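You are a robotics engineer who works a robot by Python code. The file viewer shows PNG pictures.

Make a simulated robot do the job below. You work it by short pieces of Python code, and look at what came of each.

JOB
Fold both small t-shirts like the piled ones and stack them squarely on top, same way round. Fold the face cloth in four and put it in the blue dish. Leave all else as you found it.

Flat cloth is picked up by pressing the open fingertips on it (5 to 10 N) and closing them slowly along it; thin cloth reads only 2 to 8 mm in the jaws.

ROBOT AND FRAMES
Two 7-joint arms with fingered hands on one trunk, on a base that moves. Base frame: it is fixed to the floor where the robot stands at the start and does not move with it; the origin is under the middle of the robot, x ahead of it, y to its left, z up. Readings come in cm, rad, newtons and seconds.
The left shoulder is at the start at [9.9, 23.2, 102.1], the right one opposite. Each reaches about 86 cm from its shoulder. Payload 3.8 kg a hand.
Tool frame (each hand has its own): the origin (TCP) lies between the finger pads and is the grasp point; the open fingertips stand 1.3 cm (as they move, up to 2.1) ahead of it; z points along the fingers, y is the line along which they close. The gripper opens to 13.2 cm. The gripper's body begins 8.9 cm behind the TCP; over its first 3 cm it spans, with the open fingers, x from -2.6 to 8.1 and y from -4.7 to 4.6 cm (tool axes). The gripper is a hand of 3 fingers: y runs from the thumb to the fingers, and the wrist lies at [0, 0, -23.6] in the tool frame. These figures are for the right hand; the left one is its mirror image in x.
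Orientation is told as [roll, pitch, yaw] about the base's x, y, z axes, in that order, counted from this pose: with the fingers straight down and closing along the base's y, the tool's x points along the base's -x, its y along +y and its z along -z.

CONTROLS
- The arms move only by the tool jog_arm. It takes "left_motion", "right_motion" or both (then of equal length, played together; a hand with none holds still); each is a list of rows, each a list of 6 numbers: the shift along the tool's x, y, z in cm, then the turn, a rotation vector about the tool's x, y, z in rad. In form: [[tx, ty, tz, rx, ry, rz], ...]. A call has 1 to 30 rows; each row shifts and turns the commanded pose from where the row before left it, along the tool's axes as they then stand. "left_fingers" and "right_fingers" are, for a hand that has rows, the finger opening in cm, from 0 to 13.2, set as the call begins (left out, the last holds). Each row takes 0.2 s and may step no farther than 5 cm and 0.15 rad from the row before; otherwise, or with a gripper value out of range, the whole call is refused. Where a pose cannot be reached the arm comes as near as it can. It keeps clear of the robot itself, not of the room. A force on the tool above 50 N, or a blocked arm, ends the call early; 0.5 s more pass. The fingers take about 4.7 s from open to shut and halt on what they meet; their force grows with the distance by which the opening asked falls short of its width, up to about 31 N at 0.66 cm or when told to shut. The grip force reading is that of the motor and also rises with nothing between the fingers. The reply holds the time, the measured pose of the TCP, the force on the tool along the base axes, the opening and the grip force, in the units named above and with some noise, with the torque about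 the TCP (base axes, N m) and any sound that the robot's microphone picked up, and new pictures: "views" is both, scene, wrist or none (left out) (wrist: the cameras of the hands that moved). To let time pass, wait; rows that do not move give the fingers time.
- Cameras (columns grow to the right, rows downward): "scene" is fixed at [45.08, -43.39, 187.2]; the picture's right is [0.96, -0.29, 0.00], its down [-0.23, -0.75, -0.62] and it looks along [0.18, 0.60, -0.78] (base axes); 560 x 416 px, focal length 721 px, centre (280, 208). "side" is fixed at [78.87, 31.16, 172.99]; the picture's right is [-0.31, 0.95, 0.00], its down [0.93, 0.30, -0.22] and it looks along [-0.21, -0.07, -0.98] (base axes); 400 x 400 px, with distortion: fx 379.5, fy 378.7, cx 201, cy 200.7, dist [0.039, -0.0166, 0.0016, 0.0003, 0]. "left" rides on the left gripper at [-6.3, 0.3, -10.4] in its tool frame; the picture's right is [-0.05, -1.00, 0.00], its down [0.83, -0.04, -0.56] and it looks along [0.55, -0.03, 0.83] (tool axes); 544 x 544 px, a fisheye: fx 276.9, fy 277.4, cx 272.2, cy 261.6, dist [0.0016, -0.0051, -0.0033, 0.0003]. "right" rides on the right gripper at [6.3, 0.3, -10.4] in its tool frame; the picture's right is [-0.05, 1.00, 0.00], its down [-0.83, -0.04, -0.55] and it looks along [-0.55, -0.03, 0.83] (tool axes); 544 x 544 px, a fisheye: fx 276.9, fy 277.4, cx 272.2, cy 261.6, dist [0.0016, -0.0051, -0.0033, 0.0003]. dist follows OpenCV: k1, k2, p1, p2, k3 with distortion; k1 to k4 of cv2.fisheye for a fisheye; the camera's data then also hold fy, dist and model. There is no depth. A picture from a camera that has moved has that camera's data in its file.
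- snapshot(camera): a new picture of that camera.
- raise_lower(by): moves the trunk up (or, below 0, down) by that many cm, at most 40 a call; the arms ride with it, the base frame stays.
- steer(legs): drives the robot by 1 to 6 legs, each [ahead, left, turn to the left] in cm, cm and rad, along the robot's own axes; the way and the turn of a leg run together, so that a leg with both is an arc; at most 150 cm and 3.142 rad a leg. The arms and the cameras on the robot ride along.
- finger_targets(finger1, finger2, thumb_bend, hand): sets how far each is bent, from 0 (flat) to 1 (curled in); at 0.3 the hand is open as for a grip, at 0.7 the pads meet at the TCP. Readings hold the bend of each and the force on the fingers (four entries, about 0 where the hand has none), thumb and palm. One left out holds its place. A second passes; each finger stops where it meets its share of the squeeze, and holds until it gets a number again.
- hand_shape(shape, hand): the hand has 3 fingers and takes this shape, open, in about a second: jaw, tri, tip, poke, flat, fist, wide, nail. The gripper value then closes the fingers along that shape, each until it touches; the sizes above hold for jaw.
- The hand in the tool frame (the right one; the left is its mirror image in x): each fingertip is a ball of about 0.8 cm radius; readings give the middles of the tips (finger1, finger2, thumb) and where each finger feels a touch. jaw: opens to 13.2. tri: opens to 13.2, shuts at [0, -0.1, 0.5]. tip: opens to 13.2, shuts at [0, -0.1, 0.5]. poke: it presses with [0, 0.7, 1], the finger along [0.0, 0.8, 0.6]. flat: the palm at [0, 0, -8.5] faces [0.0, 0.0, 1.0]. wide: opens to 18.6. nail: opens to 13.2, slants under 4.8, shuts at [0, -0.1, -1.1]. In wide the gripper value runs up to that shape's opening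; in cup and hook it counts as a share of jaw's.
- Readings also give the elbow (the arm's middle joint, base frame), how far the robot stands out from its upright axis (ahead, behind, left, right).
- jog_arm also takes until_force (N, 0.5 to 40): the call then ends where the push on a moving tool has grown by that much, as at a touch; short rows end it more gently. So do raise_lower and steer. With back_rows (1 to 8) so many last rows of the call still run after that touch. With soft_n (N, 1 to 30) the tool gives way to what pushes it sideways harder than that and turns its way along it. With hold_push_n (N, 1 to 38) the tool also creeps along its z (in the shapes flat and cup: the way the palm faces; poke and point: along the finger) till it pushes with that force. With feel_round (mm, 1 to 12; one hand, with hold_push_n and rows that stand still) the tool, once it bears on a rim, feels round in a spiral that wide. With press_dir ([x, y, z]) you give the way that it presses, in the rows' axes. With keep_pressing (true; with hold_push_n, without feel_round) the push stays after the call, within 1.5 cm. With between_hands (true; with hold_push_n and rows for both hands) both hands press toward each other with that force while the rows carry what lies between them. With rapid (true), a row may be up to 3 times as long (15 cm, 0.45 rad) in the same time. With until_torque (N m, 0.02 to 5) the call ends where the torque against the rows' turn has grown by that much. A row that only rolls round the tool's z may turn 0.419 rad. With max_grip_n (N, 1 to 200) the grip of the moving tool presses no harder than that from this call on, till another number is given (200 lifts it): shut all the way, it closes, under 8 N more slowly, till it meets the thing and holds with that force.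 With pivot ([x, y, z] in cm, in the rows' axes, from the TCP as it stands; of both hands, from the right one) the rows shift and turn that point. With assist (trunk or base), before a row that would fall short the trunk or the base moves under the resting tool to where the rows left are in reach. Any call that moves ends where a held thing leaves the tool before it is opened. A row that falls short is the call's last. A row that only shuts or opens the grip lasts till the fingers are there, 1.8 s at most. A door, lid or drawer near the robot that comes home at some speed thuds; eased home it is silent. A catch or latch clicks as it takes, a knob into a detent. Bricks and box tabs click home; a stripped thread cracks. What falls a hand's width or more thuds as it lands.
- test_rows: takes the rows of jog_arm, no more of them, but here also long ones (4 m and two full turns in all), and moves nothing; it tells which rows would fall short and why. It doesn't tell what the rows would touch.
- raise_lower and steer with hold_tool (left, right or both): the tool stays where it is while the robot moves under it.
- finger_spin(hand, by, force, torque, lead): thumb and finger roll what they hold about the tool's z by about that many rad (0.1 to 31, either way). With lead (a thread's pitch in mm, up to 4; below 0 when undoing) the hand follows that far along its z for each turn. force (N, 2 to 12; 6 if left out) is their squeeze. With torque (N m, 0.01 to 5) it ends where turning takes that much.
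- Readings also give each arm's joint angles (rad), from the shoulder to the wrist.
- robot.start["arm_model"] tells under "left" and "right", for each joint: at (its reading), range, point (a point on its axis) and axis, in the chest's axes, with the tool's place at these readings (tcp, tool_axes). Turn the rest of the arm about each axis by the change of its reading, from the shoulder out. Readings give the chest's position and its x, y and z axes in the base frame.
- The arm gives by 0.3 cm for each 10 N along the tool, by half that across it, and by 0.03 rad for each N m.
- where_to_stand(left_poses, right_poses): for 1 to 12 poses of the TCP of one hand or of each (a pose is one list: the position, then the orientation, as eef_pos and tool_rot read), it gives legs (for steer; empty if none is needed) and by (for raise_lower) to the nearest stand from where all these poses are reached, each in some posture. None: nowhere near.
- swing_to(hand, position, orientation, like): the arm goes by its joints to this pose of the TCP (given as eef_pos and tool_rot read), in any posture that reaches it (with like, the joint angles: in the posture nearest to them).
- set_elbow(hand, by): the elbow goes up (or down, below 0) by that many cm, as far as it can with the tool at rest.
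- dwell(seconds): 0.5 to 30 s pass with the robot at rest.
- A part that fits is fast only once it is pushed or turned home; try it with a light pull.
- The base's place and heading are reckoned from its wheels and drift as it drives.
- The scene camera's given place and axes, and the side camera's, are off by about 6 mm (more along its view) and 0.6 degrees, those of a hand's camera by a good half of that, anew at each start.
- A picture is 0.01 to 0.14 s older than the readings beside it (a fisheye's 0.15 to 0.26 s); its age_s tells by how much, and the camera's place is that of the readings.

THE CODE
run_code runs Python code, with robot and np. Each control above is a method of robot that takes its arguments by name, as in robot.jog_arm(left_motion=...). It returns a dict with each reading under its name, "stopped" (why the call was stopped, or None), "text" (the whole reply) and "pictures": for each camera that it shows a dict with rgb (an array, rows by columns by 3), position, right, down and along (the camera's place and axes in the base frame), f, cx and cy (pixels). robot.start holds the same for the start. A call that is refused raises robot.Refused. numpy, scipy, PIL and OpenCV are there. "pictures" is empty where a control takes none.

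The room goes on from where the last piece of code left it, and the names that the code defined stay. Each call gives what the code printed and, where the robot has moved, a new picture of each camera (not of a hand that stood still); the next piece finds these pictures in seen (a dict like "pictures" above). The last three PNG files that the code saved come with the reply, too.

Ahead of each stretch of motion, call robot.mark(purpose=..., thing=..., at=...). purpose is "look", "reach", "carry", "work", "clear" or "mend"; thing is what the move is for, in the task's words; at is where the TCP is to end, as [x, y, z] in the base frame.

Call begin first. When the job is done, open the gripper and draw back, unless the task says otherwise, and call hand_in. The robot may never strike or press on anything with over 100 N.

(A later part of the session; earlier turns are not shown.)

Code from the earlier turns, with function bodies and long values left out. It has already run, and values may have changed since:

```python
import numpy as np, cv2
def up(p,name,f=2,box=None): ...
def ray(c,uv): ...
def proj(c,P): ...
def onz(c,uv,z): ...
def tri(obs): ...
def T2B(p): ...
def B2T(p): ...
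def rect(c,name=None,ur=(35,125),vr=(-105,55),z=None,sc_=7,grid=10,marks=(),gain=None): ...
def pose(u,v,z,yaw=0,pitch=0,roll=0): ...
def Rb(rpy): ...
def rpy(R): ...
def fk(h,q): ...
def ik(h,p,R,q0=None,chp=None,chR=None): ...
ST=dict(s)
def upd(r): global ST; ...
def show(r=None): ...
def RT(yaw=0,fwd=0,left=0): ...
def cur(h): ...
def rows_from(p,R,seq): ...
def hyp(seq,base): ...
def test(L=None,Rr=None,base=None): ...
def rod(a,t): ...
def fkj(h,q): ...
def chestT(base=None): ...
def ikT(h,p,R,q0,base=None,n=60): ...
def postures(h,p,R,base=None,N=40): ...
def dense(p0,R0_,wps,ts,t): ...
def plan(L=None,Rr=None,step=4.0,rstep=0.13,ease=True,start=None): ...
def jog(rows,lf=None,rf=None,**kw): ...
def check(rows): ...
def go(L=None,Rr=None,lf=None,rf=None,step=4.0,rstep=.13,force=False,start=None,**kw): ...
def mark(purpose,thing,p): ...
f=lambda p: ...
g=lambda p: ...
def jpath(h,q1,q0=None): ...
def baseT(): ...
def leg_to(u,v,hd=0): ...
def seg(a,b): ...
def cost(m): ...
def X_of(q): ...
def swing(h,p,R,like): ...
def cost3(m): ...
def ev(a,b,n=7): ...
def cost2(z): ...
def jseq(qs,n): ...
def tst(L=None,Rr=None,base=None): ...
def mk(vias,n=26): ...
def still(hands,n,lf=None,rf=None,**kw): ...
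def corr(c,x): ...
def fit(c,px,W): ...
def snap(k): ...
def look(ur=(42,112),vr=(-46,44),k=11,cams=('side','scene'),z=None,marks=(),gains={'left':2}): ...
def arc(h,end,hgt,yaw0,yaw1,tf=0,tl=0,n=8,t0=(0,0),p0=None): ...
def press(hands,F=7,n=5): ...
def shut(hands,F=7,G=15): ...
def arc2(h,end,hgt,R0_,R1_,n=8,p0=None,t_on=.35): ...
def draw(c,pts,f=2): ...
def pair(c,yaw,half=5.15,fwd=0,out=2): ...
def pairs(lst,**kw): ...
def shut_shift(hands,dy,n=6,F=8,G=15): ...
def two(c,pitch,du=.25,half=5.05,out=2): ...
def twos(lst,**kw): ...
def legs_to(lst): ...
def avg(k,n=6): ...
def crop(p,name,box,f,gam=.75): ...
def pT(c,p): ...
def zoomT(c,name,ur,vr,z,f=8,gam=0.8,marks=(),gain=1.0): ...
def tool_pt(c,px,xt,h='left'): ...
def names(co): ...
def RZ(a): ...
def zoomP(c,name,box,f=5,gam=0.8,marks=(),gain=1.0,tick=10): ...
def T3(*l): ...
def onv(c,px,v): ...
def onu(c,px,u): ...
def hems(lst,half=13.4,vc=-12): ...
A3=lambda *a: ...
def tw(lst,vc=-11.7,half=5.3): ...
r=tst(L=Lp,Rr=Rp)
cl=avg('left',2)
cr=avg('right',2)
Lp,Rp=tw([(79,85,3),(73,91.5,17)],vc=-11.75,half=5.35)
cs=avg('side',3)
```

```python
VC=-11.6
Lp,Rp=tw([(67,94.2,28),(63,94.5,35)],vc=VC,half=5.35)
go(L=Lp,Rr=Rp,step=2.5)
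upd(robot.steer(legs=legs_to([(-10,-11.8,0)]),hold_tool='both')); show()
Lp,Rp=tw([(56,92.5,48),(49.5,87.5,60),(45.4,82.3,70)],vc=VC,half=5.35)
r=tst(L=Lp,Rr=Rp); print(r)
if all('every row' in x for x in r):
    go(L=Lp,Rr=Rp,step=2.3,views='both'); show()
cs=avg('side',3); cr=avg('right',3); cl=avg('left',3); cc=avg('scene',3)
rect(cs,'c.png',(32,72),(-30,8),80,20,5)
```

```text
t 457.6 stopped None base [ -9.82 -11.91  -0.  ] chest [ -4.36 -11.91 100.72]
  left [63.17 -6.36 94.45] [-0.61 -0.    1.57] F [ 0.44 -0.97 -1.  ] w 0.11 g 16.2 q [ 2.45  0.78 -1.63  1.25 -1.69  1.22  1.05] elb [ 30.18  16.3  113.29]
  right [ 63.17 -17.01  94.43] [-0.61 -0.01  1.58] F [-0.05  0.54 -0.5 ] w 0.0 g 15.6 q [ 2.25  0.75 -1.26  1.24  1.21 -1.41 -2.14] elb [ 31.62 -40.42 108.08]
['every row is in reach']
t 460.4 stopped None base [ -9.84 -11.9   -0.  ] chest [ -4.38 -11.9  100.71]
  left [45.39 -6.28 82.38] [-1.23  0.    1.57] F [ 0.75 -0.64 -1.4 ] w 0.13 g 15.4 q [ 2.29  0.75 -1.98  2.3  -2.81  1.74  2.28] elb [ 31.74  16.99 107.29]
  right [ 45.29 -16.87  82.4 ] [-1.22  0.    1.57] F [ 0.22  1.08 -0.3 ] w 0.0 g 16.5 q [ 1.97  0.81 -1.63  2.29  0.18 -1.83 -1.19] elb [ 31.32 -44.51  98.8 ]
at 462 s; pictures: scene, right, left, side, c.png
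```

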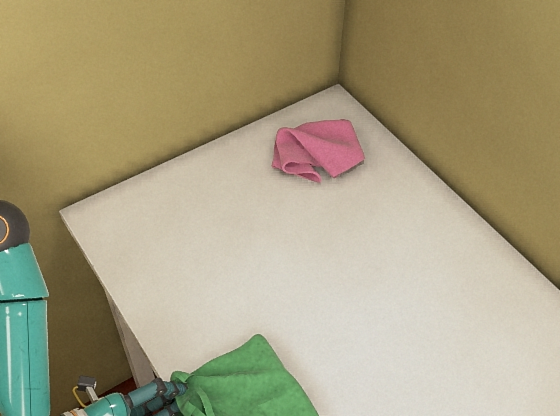

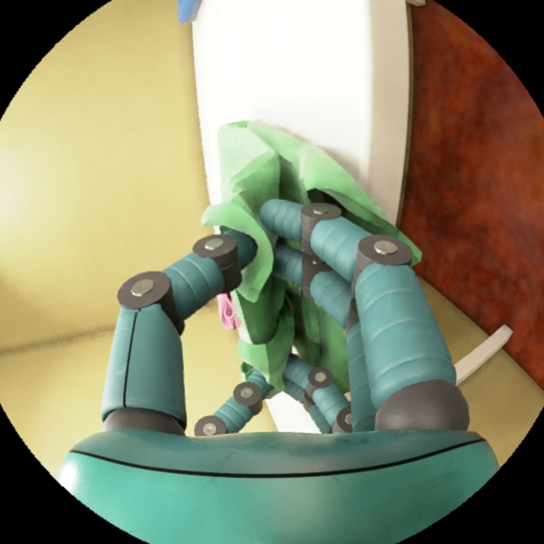

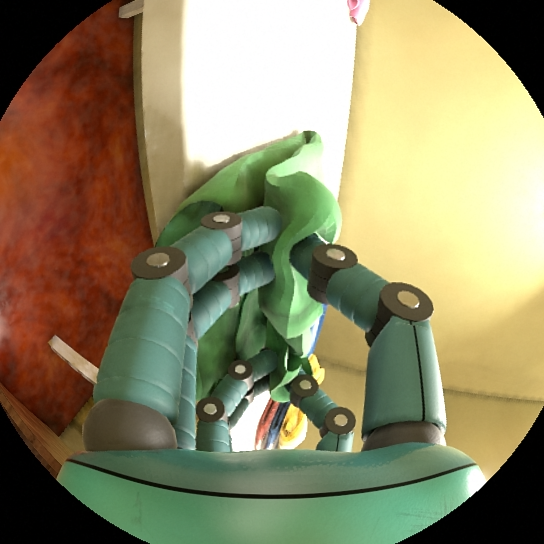

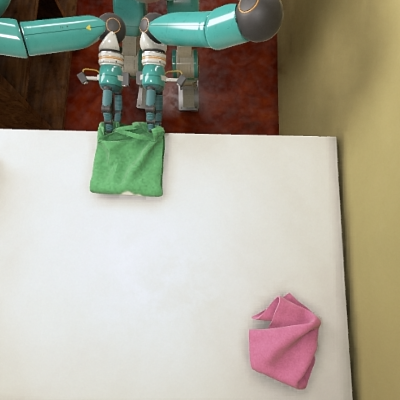

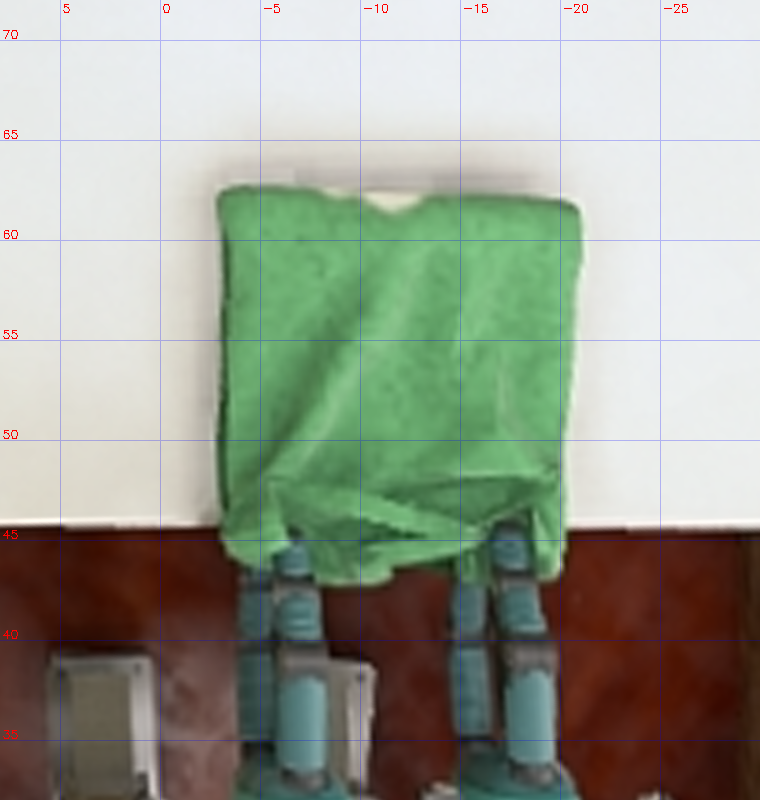

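```python
mark('clear','green t-shirt',(36.5,VC,80))
still(['left','right'],1,lf=2.8,rf=2.8)
Lp,Rp=tw([(41,82.4,72),(37.3,82,73)],vc=VC,half=5.3)
go(L=Lp,Rr=Rp,step=1.6)
Lp,Rp=tw([(36.5,79.3,73)],vc=VC,half=5.2)
go(L=Lp,Rr=Rp,step=0.5,lf=9,rf=9,views='both'); show()
cs=avg('side',3); cr=avg('right',3); cl=avg('left',3); cc=avg('scene',3)
rect(cs,'c.png',(32,72),(-30,8),80,20,5)
zoomP(cl,'a.png',(180,130,400,400),f=3,gam=1.4,tick=20); zoomP(cr,'b.png',(150,130,370,400),f=3,gam=0.8,tick=20)
```

```text
t 466.3 stopped None base [ -9.83 -11.9   -0.  ] chest [ -4.37 -11.91 100.7 ]
  left [36.51 -6.33 79.23] [-1.28  0.    1.57] F [ 0.24 -0.59 -1.4 ] w 9.01 g 0.0 q [ 2.4   0.37 -2.23  2.43 -2.63  2.01  2.79] elb [ 31.33   4.57 107.71]
  right [ 36.58 -16.82  79.28] [-1.27  0.    1.57] F [ 0.35  0.83 -0.5 ] w 8.91 g 0.0 q [ 2.41  0.36 -2.21  2.42  0.53 -2.   -0.36] elb [ 31.24 -28.1  107.8 ]
at 466 s; pictures: scene, right, left, side, c.png, a.png, b.png
```

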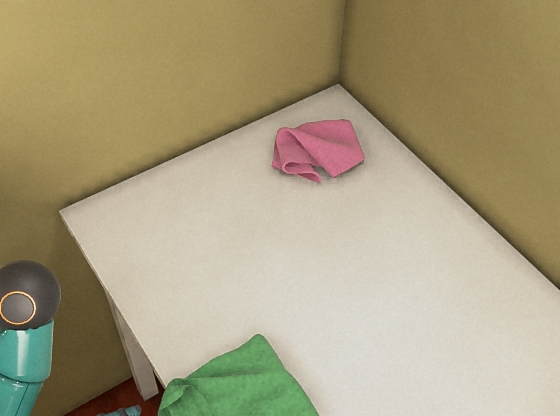

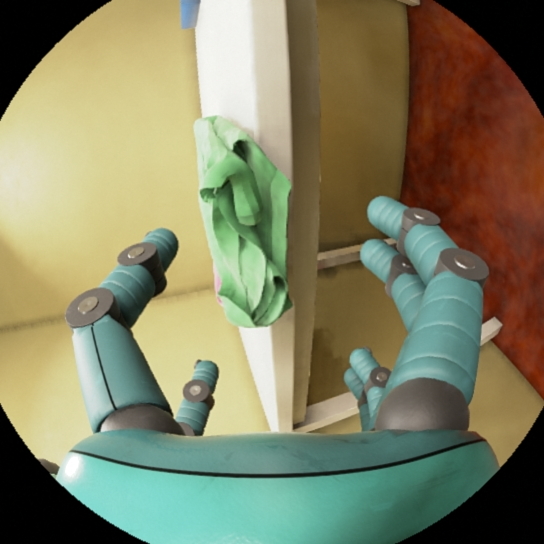

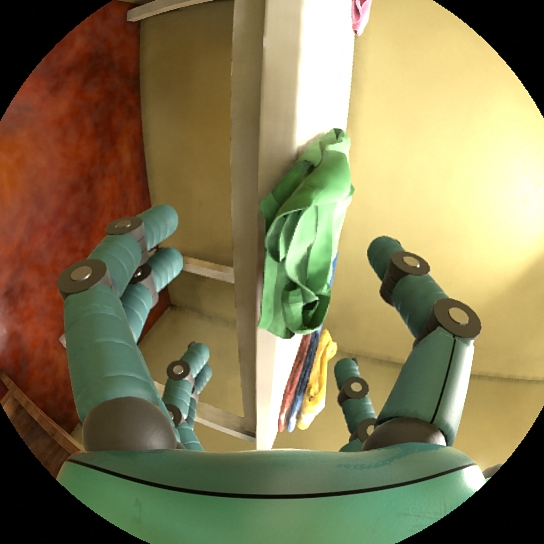

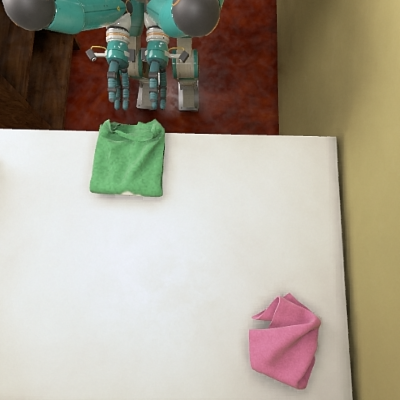

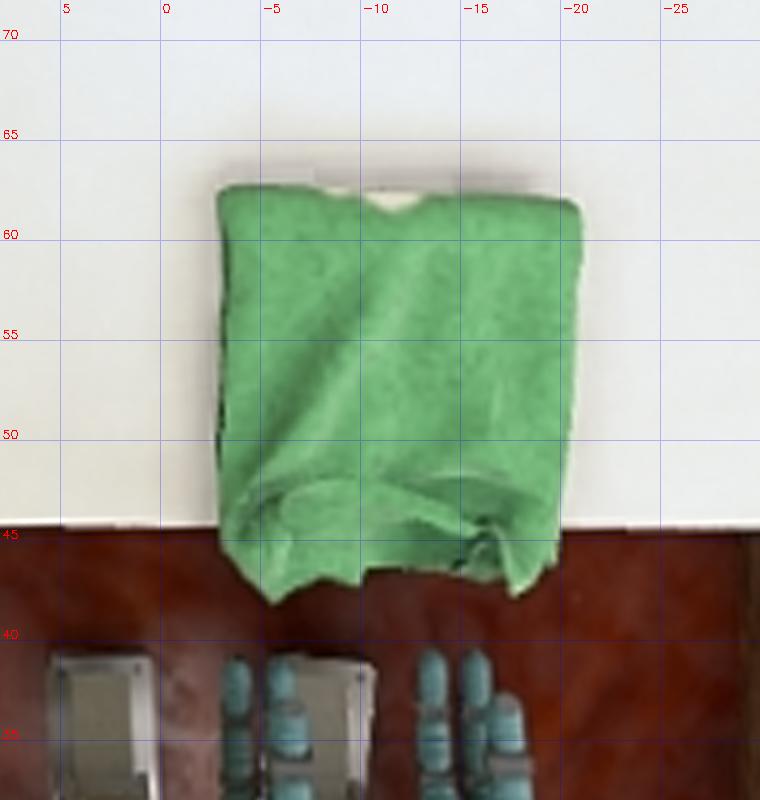

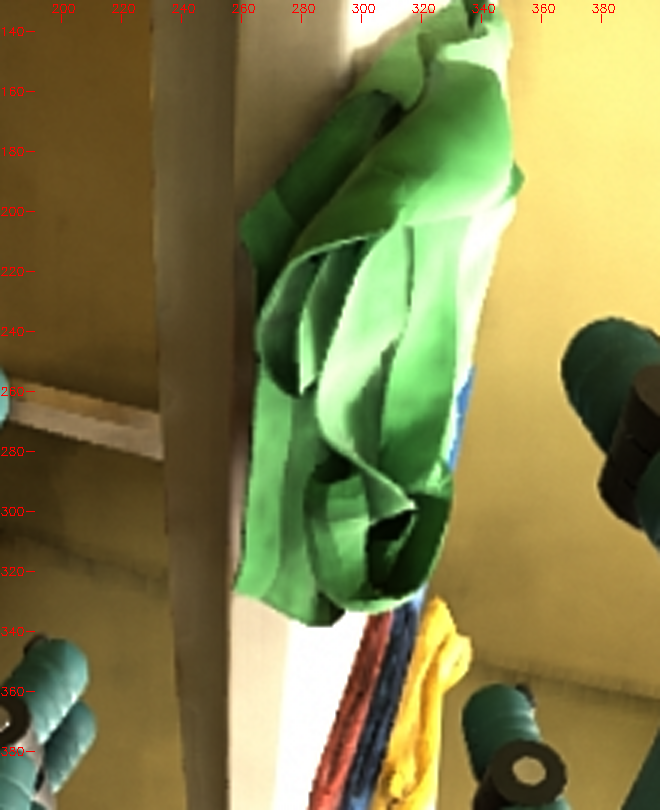

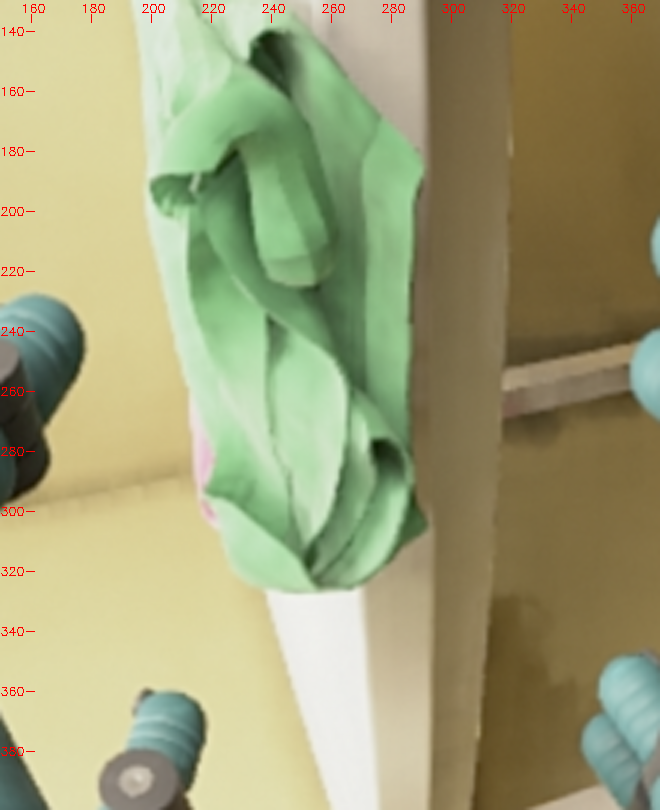

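```python
for nm,a,b in [('L neck',(260,208),(292,304)),('R neck',(258,328),(290,186)),('R collar in',(277,325),(276,169)),('L hem loop',(280,262),(275,276)),('L hem',(316,205),(254,323)),('L top',(354,189),(217,294)),('R top',(329,292),(199,188)),('R flap',(283,290),(252,225)),('hem mid',(287,272),(264,256))]:
    print(nm,T3((cl,a),(cr,b)))
for px in [(297,140),(300,60),(277,350)]: print('edge L',B2T(onz(cl,px,78.3)).round(1))
for px in [(256,130),(254,60),(270,340)]: print('edge R',B2T(onz(cr,px,78.3)).round(1))
p,R=cur('left'); print([ (p+R@np.array(t)).round(1) for t in ST['left_fingertips']])
```

```text
L neck (array([42.7, -7.4, 76.4]), [[-2.3, -0.0], [-1.9, 0.1]])
R neck (array([ 41.7, -17.8,  76.8]), [[-2.3, 0.0], [-3.3, 0.1]])
R collar in (array([ 43.2, -18.6,  77.6]), [[-7.1, -0.0], [-10.2, 1.2]])
L hem loop (array([ 42.3, -11. ,  78. ]), [[-4.2, -0.2], [-4.1, 0.4]])
L hem (array([42.6, -6.4, 79.9]), [[-4.8, -0.5], [-3.6, 0.6]])
L top (array([47.4, -6.4, 82.3]), [[-2.7, -0.4], [-2.1, 0.5]])
R top (array([ 47.5, -16.8,  82. ]), [[-1.4, -0.3], [-1.7, 0.3]])
R flap (array([ 43.8, -14.6,  78.6]), [[1.9, 0.2], [2.2, -0.2]])
hem mid (array([ 43.1, -12.3,  78.5]), [[-3.4, -0.2], [-3.5, 0.4]])
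edge L [[44.5 -2.8 78.3]]
edge L [[43.6  2.4 78.3]]
edge L [[ 44.3 -23.4  78.3]]
edge R [[ 42.3 -21.3  78.3]]
edge R [[ 41.7 -25.3  78.3]]
edge R [[43.  -3.2 78.3]]
[array([35.5, -5.1, 74. ]), array([35.4, -7.6, 74. ]), array([38.5, -6.4, 84.2])]
at 466 s; pictures: none, as the robot has not moved
```

```python
VC=-11.8
mark('reach','green t-shirt',(43.9,VC,79.3))
Lp,Rp=tw([(44.1,79.1,73)],vc=VC,half=5.2)
go(L=Lp,Rr=Rp,step=1.9); show()
Lp,Rp=tw([(43.9,79.4,73)],vc=VC,half=5.2)
go(L=Lp,Rr=Rp,step=0.025,lf=0,rf=0,max_grip_n=18); show()
if min(ST['left_grasp_force'],ST['right_grasp_force'])<14: still(['left','right'],2,lf=0,rf=0); show()
print(ST['left_fingertips'],ST['right_fingertips'])
cs=avg('side',2); cr=avg('right',2); cl=avg('left',2)
rect(cs,'c.png',(32,72),(-30,8),80,20,5)
zoomP(cl,'a.png',(160,110,420,420),f=3,gam=1.4,tick=20); zoomP(cr,'b.png',(130,110,390,420),f=3,gam=0.8,tick=20)
```

```text
t 467.5 stopped None base [ -9.89 -11.88  -0.  ] chest [ -4.43 -11.88 100.86]
  left [44.15 -6.65 79.16] [-1.28  0.    1.57] F [ 0.52 -0.36 -1.5 ] w 9.02 g 0.2 q [ 2.45  0.48 -2.29  2.25 -2.73  1.74  2.68] elb [ 31.25   7.74 110.31]
  right [ 44.07 -16.97  79.2 ] [-1.27  0.    1.57] F [-0.03  0.95 -0.9 ] w 8.91 g 0.1 q [ 2.45  0.48 -2.29  2.25  0.42 -1.74 -0.47] elb [ 31.3  -31.43 110.39]
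t 475.0 stopped None base [ -9.94 -11.87  -0.  ] chest [ -4.48 -11.87 100.87]
  left [43.81 -6.67 79.34] [-1.27  0.    1.57] F [ 0.65 -0.61 -1.  ] w 0.0 g 18.6 q [ 2.46  0.48 -2.29  2.26 -2.72  1.74  2.68] elb [ 31.27   7.83 110.49]
  right [ 43.36 -16.95  79.09] [-1.27  0.01  1.57] F [-9.56  0.16 -0.7 ] w 0.0 g 18.5 q [ 2.45  0.47 -2.28  2.26  0.43 -1.75 -0.47] elb [ 31.25 -31.22 110.31]
[[-1.21, 0.68, 0.69], [1.19, 0.56, 0.57], [-0.03, -1.0, 0.48]] [[1.2, 0.89, 0.68], [-1.16, 1.14, 0.67], [-0.05, -1.01, 0.45]]
at 475 s; pictures: scene, right, left, side, c.png, a.png, b.png
```

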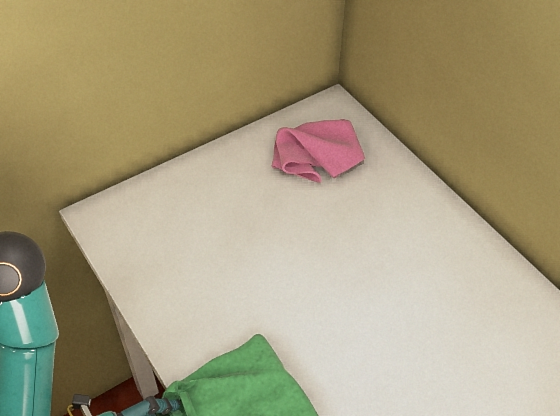

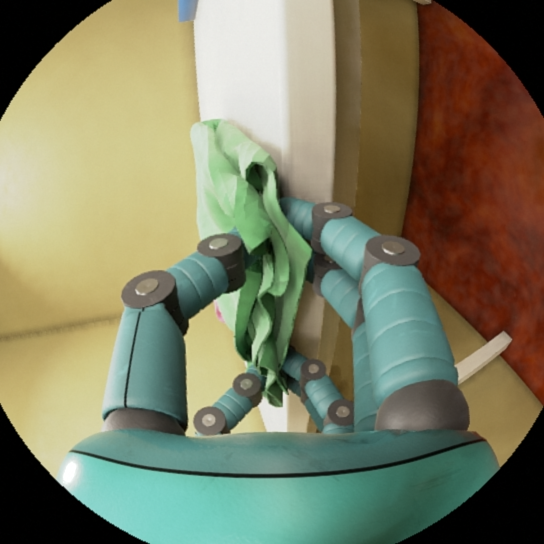

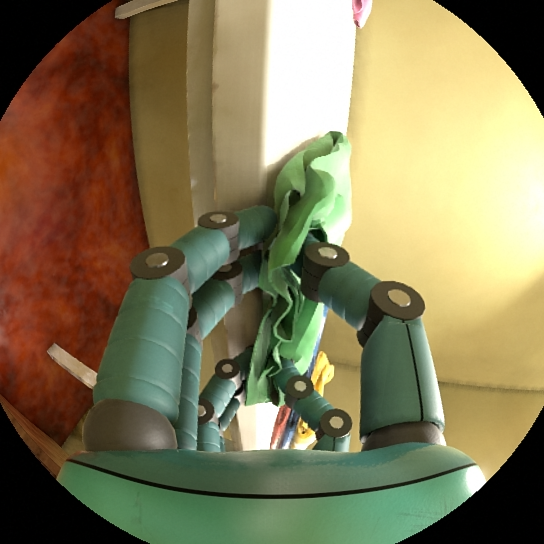

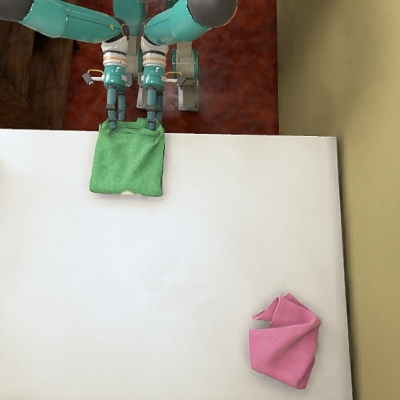

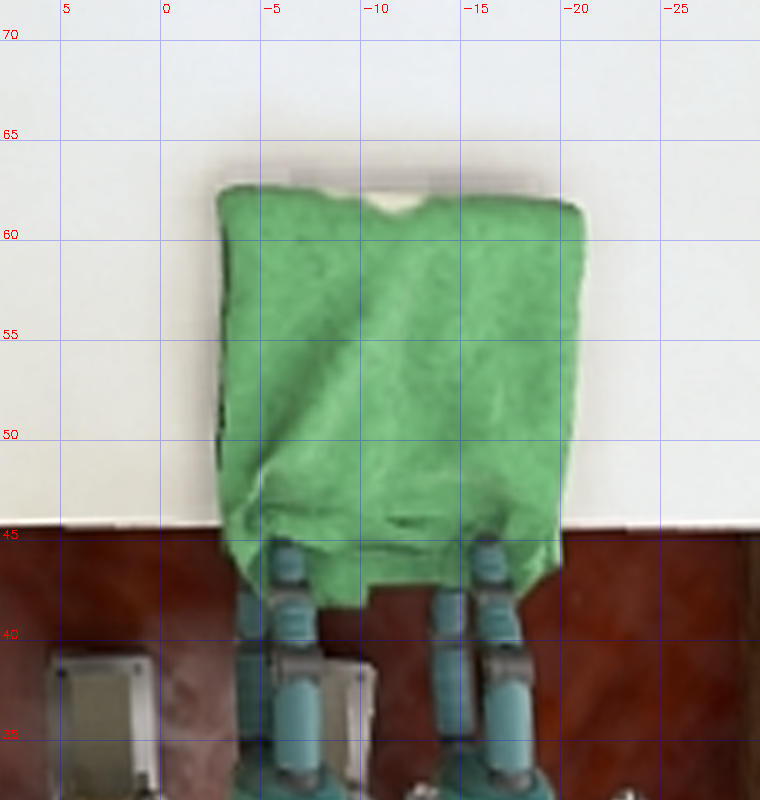

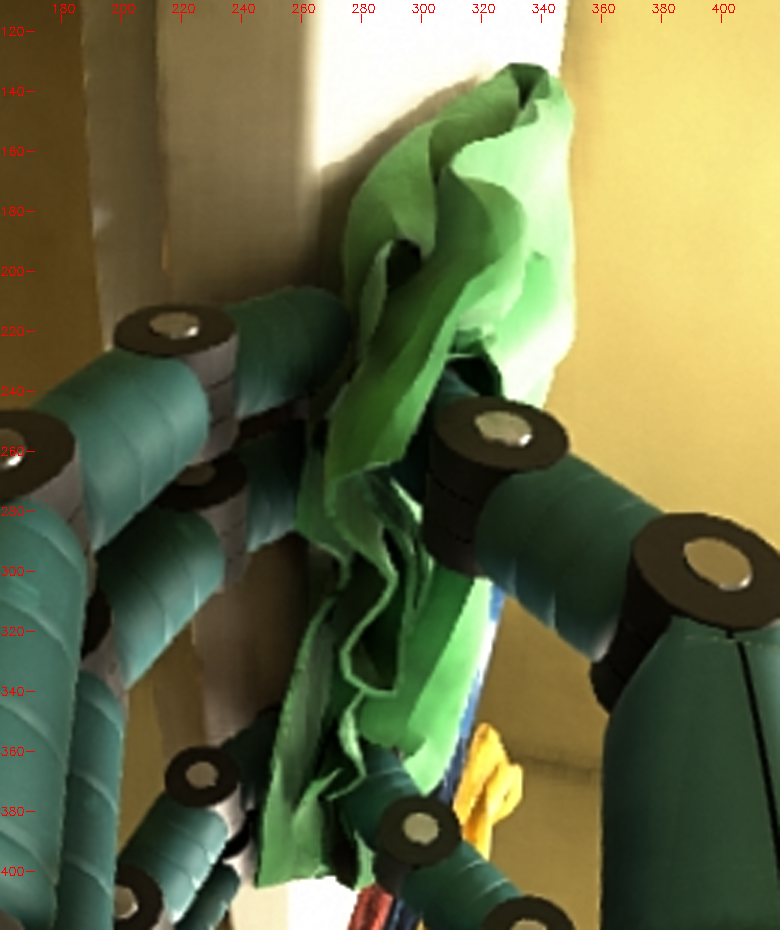

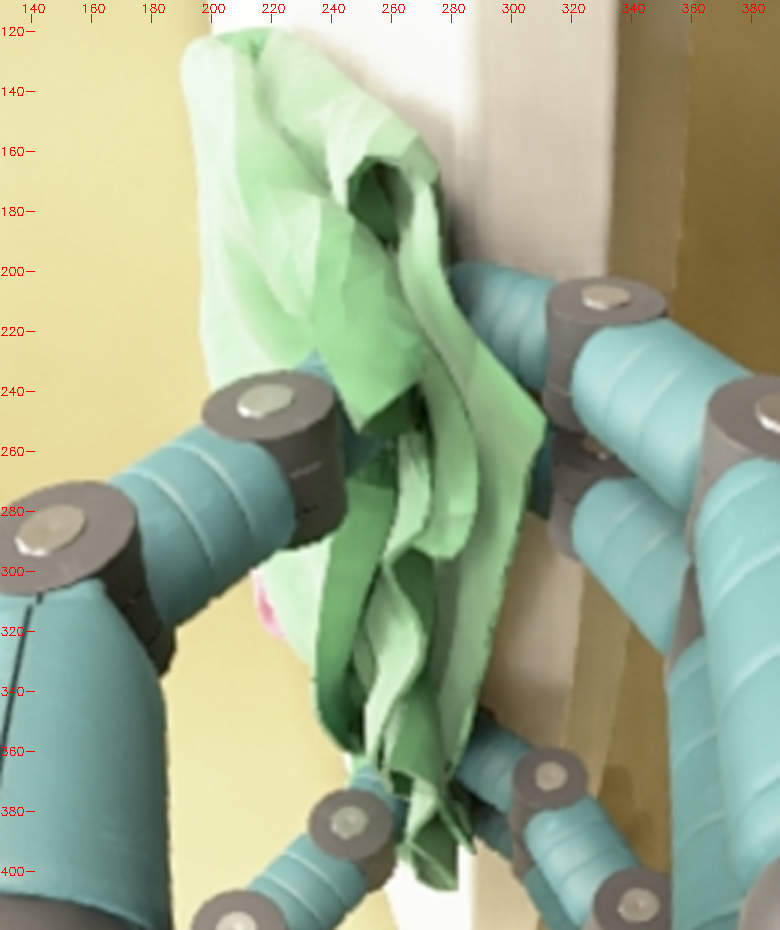

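```python
def pr(lst,half=5.2):
    L_=[];R_=[]
    for c,yaw,fw in lst:
        Z=RZ(yaw-90); R_m=Z@RT(90,fw,0); o_=Z@A3(0,half,0)
        L_.append((A3(*c)+o_,R_m)); R_.append((A3(*c)-o_,R_m))
    return L_,R_
Lp,Rp=pr([((43.3,VC,81.5),90,72),((46,VC,88),90,62),((50,VC,95),90,48),((50,VC,101.5),90,32)])
r=tst(L=Lp,Rr=Rp); print(r)
mark('carry','green t-shirt',(71,-56.6,89))
if all('every row' in x for x in r):
    go(L=Lp,Rr=Rp,step=2.5,views='both'); show()
cs=avg('side',2); cr=avg('right',2); cl=avg('left',2)
zoomP(cs,'c.png',(40,70,190,200),f=6,gam=0.8)
```

```text
['every row is in reach']
t 477.7 stopped None base [ -9.87 -11.87  -0.  ] chest [ -4.41 -11.87 100.79]
  left [ 50.15  -6.55 101.47] [-0.55 -0.    1.57] F [ 0.3  -1.45 -0.9 ] w 0.0 g 18.1 q [ 2.7   0.95 -1.65  1.67 -1.51  1.39  1.28] elb [ 25.37  20.46 120.31]
  right [ 50.25 -17.14 101.85] [-0.57 -0.01  1.57] F [ 0.13  1.11 -0.9 ] w 0.0 g 17.5 q [ 2.66  0.96 -1.58  1.68  1.59 -1.41 -1.85] elb [ 25.73 -44.68 119.52]
at 479 s; pictures: scene, right, left, side, c.png
```

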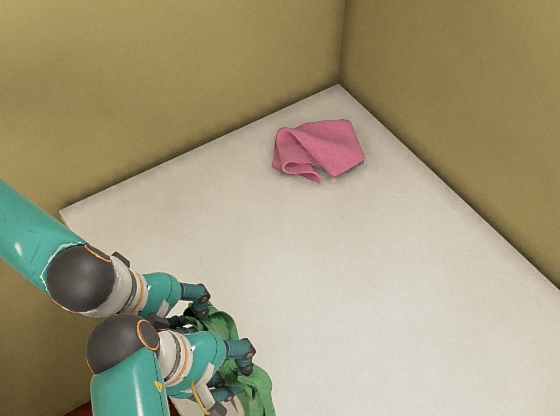

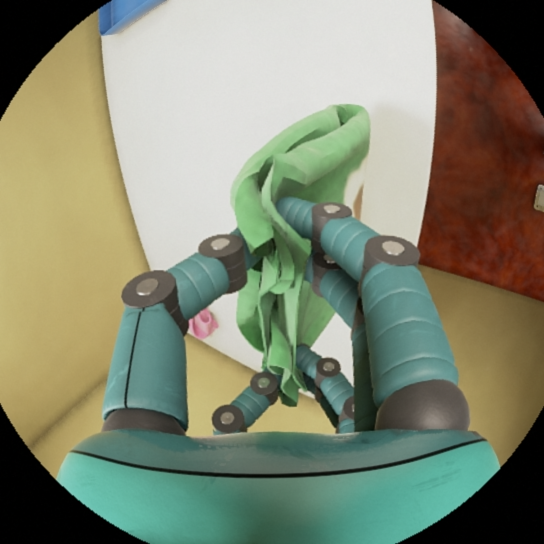

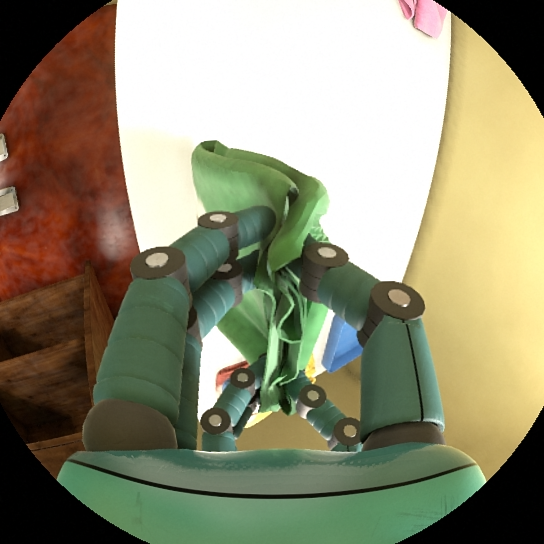

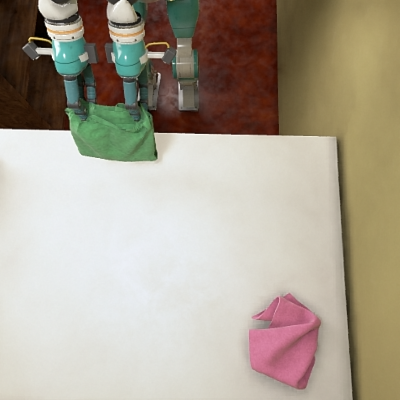

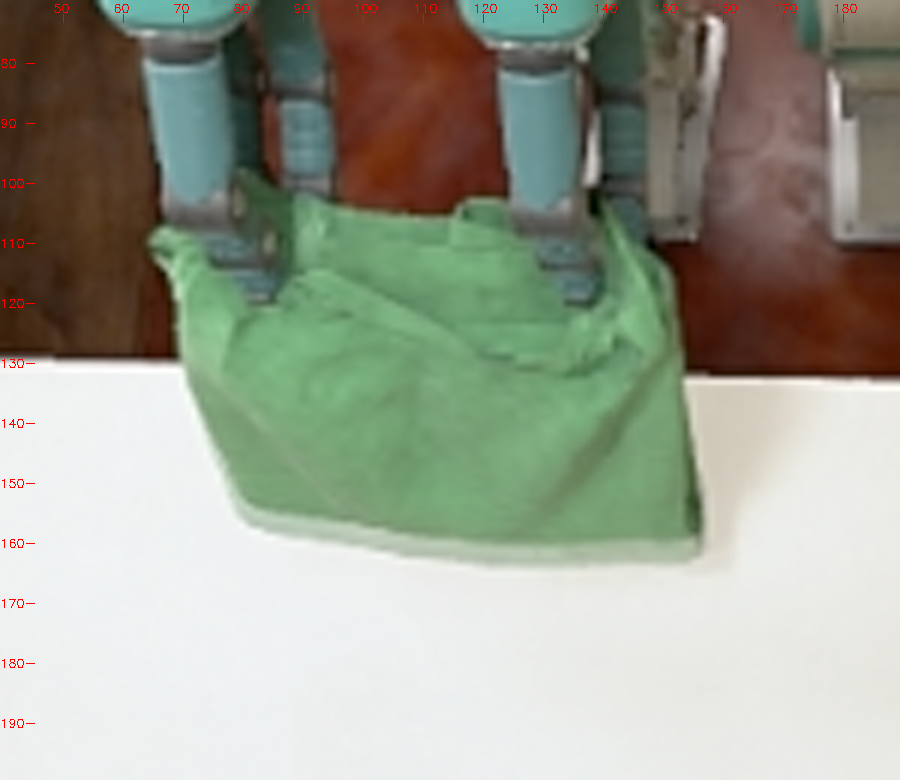

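```python
Lp,Rp=pr([((44,-18,106),97,18),((34,-25,108.5),106,0)])
r=tst(L=Lp,Rr=Rp); print(r)
if all('every row' in x for x in r):
    go(L=Lp,Rr=Rp,step=2.5)
    upd(robot.steer(legs=legs_to([(17,-14,-.08),(26,-24,-.28)]))); show()
    cr=avg('right',3); cl=avg('left',3)
    rect(cr,'a.png',(42,85),(-75,-38),85,20,5); rect(cl,'b.png',(42,85),(-75,-38),85,20,5,gain=0.9)
```

```text
['every row is in reach']
t 484.8 stopped None base [ 26.25 -24.05  -0.28] chest [ 31.5  -25.55 100.7 ]
  left [ 64.87 -43.47 108.45] [0.   0.   1.57] F [-0.15 -2.25 -0.5 ] w 0.0 g 17.8 q [ 2.81  0.56 -1.41  1.24 -0.92  1.81  1.65] elb [ 64.58 -14.82 123.22]
  right [ 64.79 -53.9  108.52] [0.   0.01 1.57] F [ 0.17  0.57 -0.6 ] w 0.0 g 18.0 q [ 2.7   1.25 -1.38  1.64  2.17 -1.96 -2.33] elb [ 44.64 -71.79 119.5 ]
at 485 s; pictures: scene, right, left, side, a.png, b.png
```

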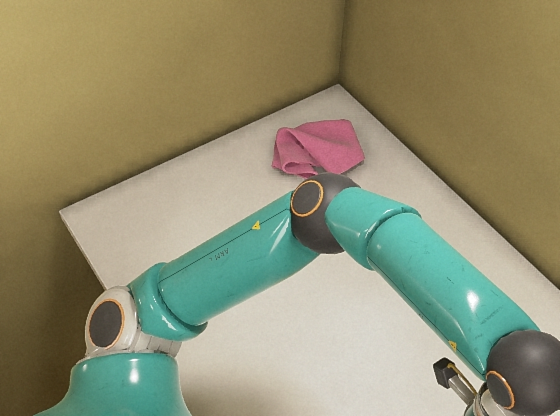

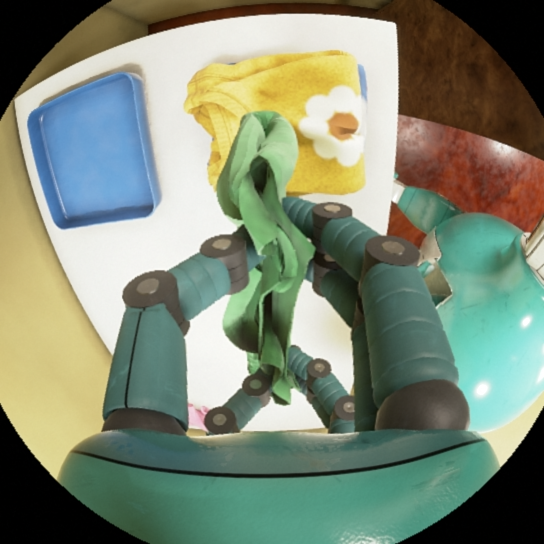

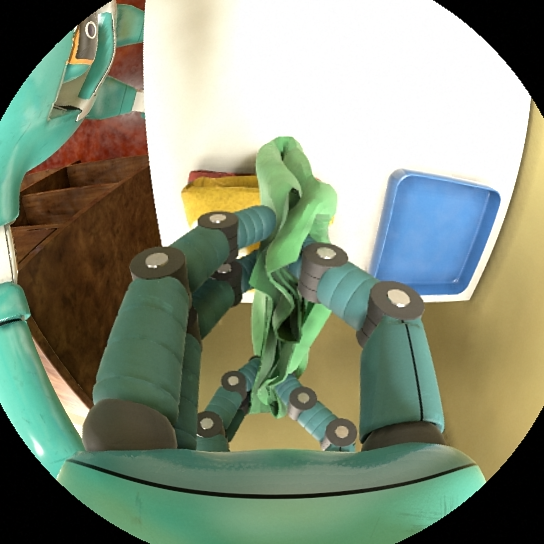

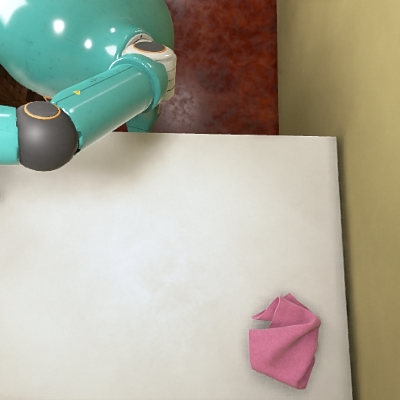

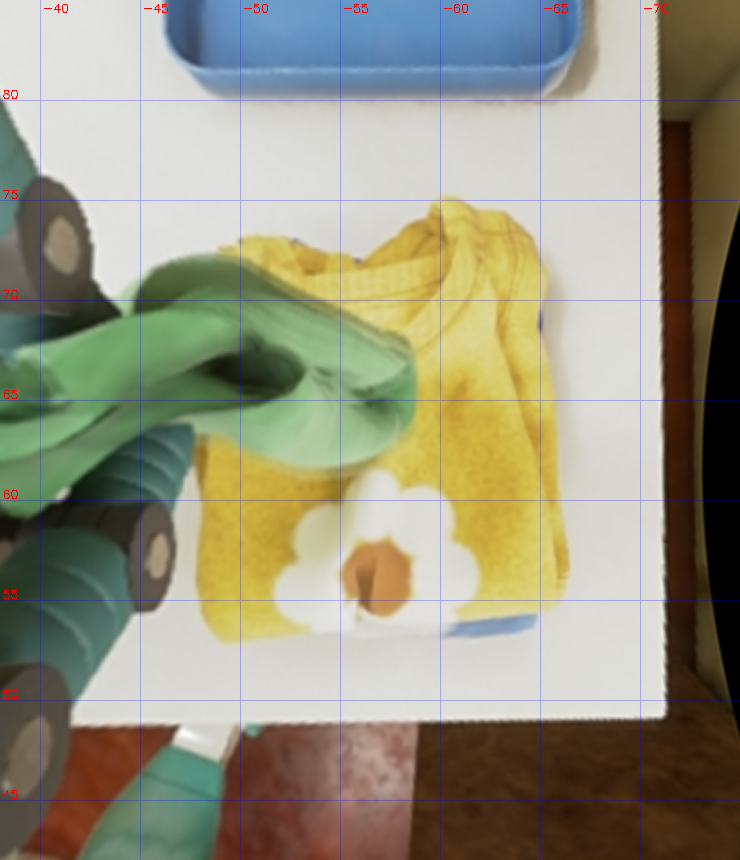

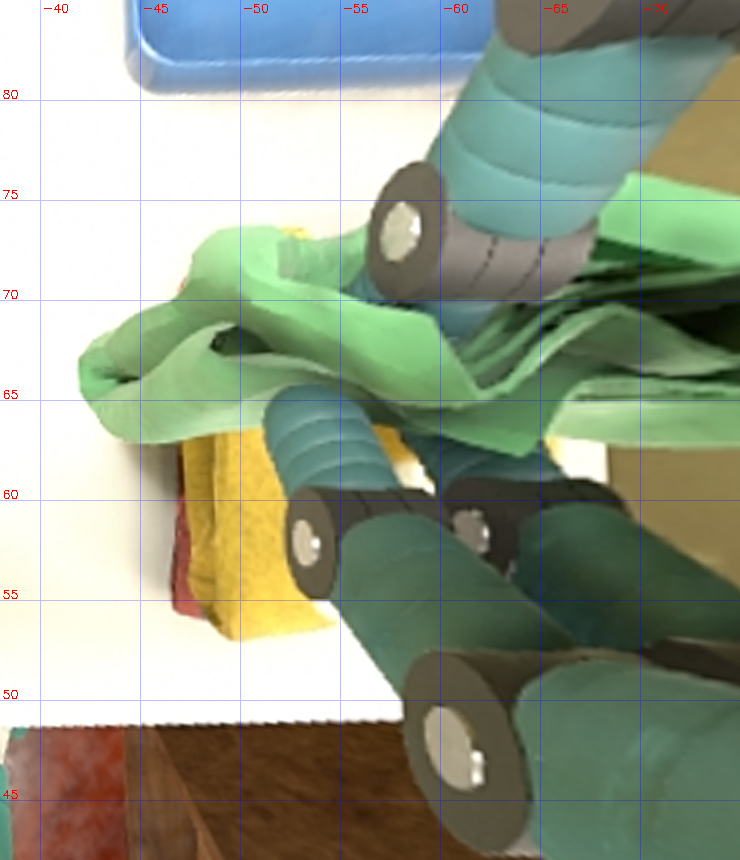

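```python
zoomP(cr,'a.png',(170,30,400,220),f=4,gam=1.0,tick=20); zoomP(cl,'b.png',(160,120,360,280),f=4,gam=1.3,tick=20)
Lp,Rp=pr([((58,-53,108.5),90,-4),((52.5,-55.5,107.3),90,-8)])
L2,R2=pr([((52.8,-55.5,104.3),90,-11),((57.4,-55.8,102.5),90,-16),((63.6,-56.1,98.5),90,-24),((68.6,-56.4,93.2),90,-31),((71.2,-56.6,89.2),90,-36),((74,-56.6,89.6),90,-28),((77,-56.6,90.2),90,-15),((78.5,-56.6,92),90,-5)])
r=tst(L=Lp+L2,Rr=Rp+R2); print(r)
```

```text
['left hand would fall short: row 7, 8, 9, 10 (row 7: joint 6 at its end (1 is at the shoulder); short by 2.9 cm and 0.052 rad; another posture of the arm reaches the last pose; with assist th', 'right hand would fall short: row 2 (row 2: joint 1, 6 at its end (1 is at the shoulder); short by 2.1 cm and 0.017 rad; another posture of the arm reaches the last pose; with assist the robo']
at 485 s; pictures: scene, side, a.png, b.png
```

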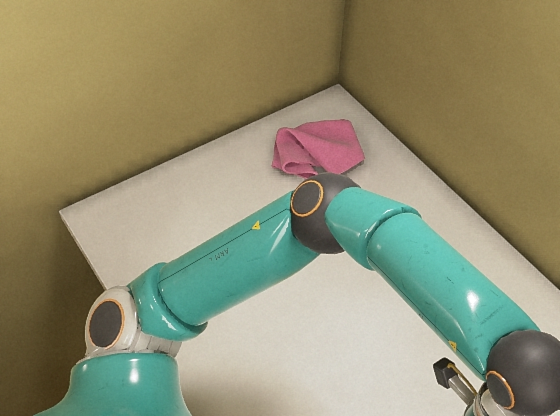

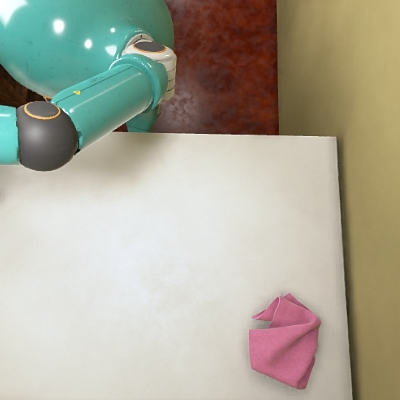

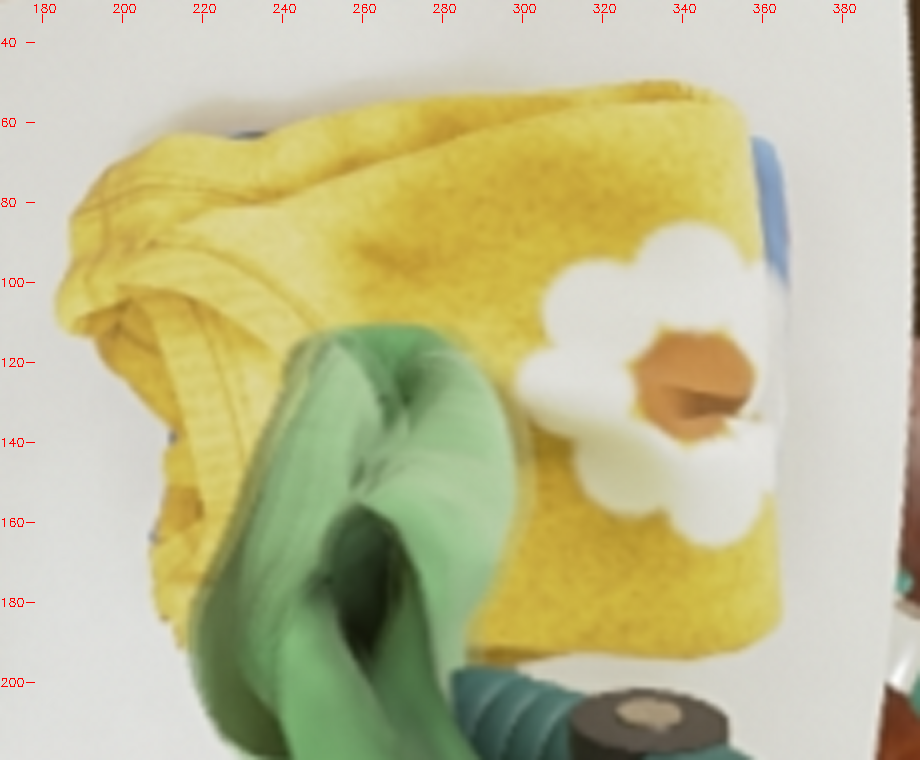

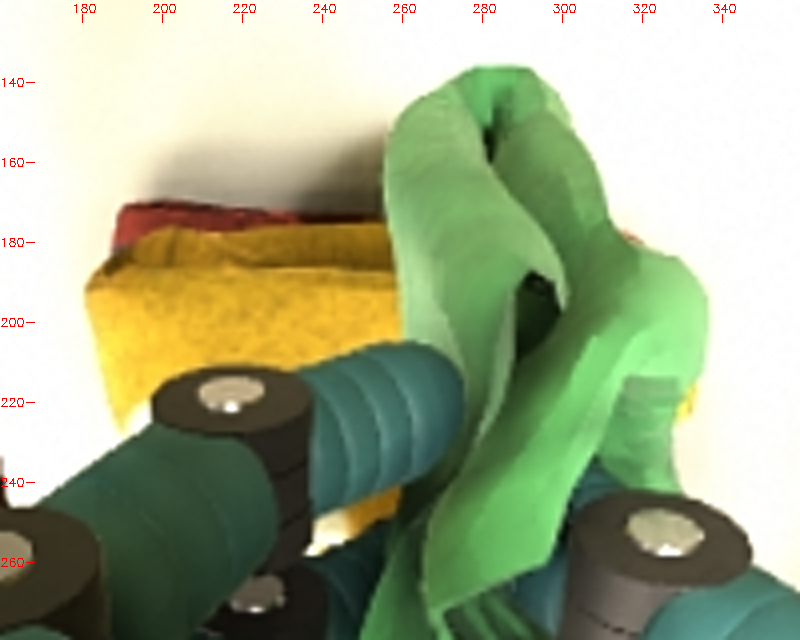

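```python
print(T3((cr,(364,185)),(cl,(181,191))))
print(ST['trunk travel left (down, up)'])
path=[((58,-53,108.5),90,-3),((52.5,-55.5,107.3),90,-6),((52.8,-55.5,104.3),90,-10),((57.4,-55.8,102.5),90,-16),((63.6,-56.1,98.5),90,-24),((68.6,-56.4,93.2),90,-31),((71.2,-56.6,89.2),90,-35),((74,-56.6,89.6),90,-27),((77,-56.6,90.2),90,-14),((78.5,-56.6,92),90,-4)]
for dz in (5,8,11):
    Lp,Rp=pr([((c[0],c[1],c[2]-dz),y_,f_) for c,y_,f_ in path])
    print(dz,tst(L=Lp,Rr=Rp))
```

```text
(array([ 53.2, -49.3,  85.4]), [[-0.3, -0.0], [-0.2, 0.0]])
[-30.6, 17.6]
5 ['left hand would fall short: row 7, 8, 9 (row 7: the arm is stretched; short by 1.5 cm and 0.017 rad; another posture of the arm reaches the last pose; with assist the robot looks for a place']
8 ['left hand would fall short: row 7, 8, 9 (row 7: the arm is stretched; short by 1.4 cm and 0.017 rad; another posture of the arm reaches the last pose; with assist the robot looks for a place']
11 ['left hand would fall short: row 7, 8, 9 (row 7: the arm is stretched; short by 1.7 cm and 0.017 rad; another posture of the arm reaches the last pose; with assist the robot looks for a place']
at 485 s; pictures: scene, side
```

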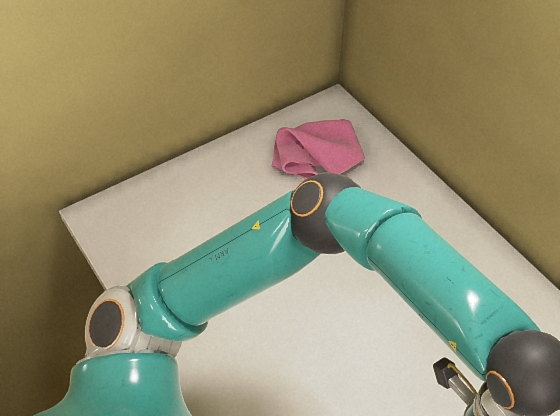

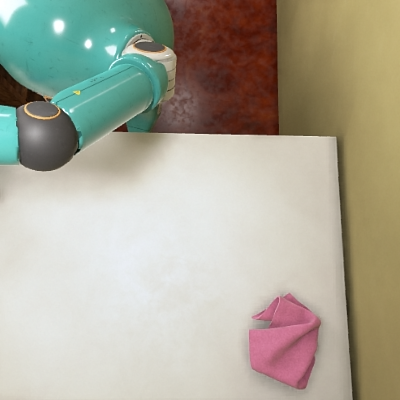

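```python
def mkpath(f0,fe,z0=106.6):
    return [((58,-53,108),90,f0/2),((52.8,-55.5,z0),90,f0),((53.0,-55.5,104.3),90,f0-3),((57.4,-55.8,102.5),90,(f0+fe)/2+3),((63.6,-56.1,98.5),90,fe+8),((68.6,-56.4,93.2),90,fe+3),((71.2,-56.6,89.2),90,fe),((74,-56.6,89.6),90,fe+8),((77,-56.6,90.2),90,fe+19),((78.5,-56.6,92),90,0)]
for dz in (0,5):
  for f0,fe in [(0,-29),(-4,-29),(4,-26),(-8,-26)]:
    Lp,Rp=pr([((c[0],c[1],c[2]-dz),y_,f_) for c,y_,f_ in mkpath(f0,fe)])
    print(dz,f0,fe,[x[:150] for x in tst(L=Lp,Rr=Rp)])
```

```text
0 0 -29 ['every row is in reach']
0 -4 -29 ['every row is in reach']
0 4 -26 ['every row is in reach']
0 -8 -26 ['right hand would fall short: row 2 (row 2: joint 1, 6 at its end (1 is at the shoulder); short by 0.7 cm and 0.017 rad; another posture of the arm rea']
5 0 -29 ['every row is in reach']
5 -4 -29 ['every row is in reach']
5 4 -26 ['every row is in reach']
5 -8 -26 ['every row is in reach']
at 485 s; pictures: scene, side
```

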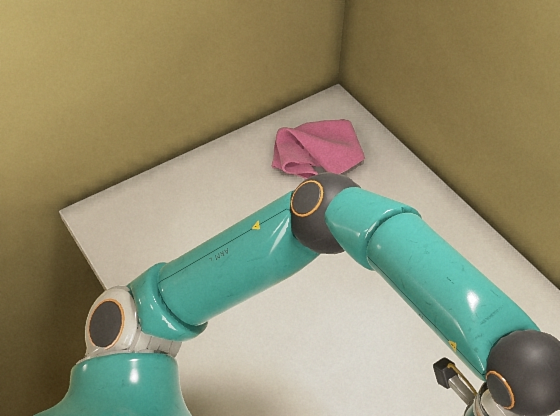

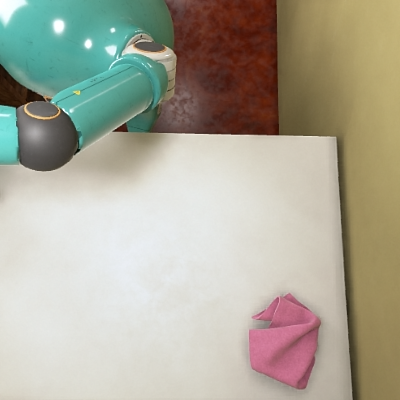

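```python
PP=mkpath(-3,-29,106.9)
Lp,Rp=pr(PP[:2])
go(L=Lp,Rr=Rp,step=1.8,views='wrist'); show()
cr=avg('right',3); cl=avg('left',3)
rect(cr,'a.png',(42,80),(-75,-38),86,20,5); rect(cl,'b.png',(42,80),(-75,-38),86,20,5,gain=0.9)
```

```text
t 487.3 stopped None base [ 26.27 -24.05  -0.28] chest [ 31.52 -25.55 100.62]
  left [ 52.79 -50.36 106.95] [0.05 0.   1.57] F [-0.4  -2.38 -0.6 ] w 0.0 g 17.8 q [ 2.89  0.31 -1.36  1.17 -0.82  1.73  1.85] elb [ 59.57 -21.77 123.41]
  right [ 52.82 -60.71 106.9 ] [ 0.05 -0.    1.57] F [ 0.13  0.79 -0.6 ] w 0.0 g 18.0 q [ 2.91  1.64 -1.57  1.97  2.32 -2.01 -2.36] elb [ 33.29 -77.54 116.99]
at 488 s; pictures: scene, right, left, side, a.png, b.png
```

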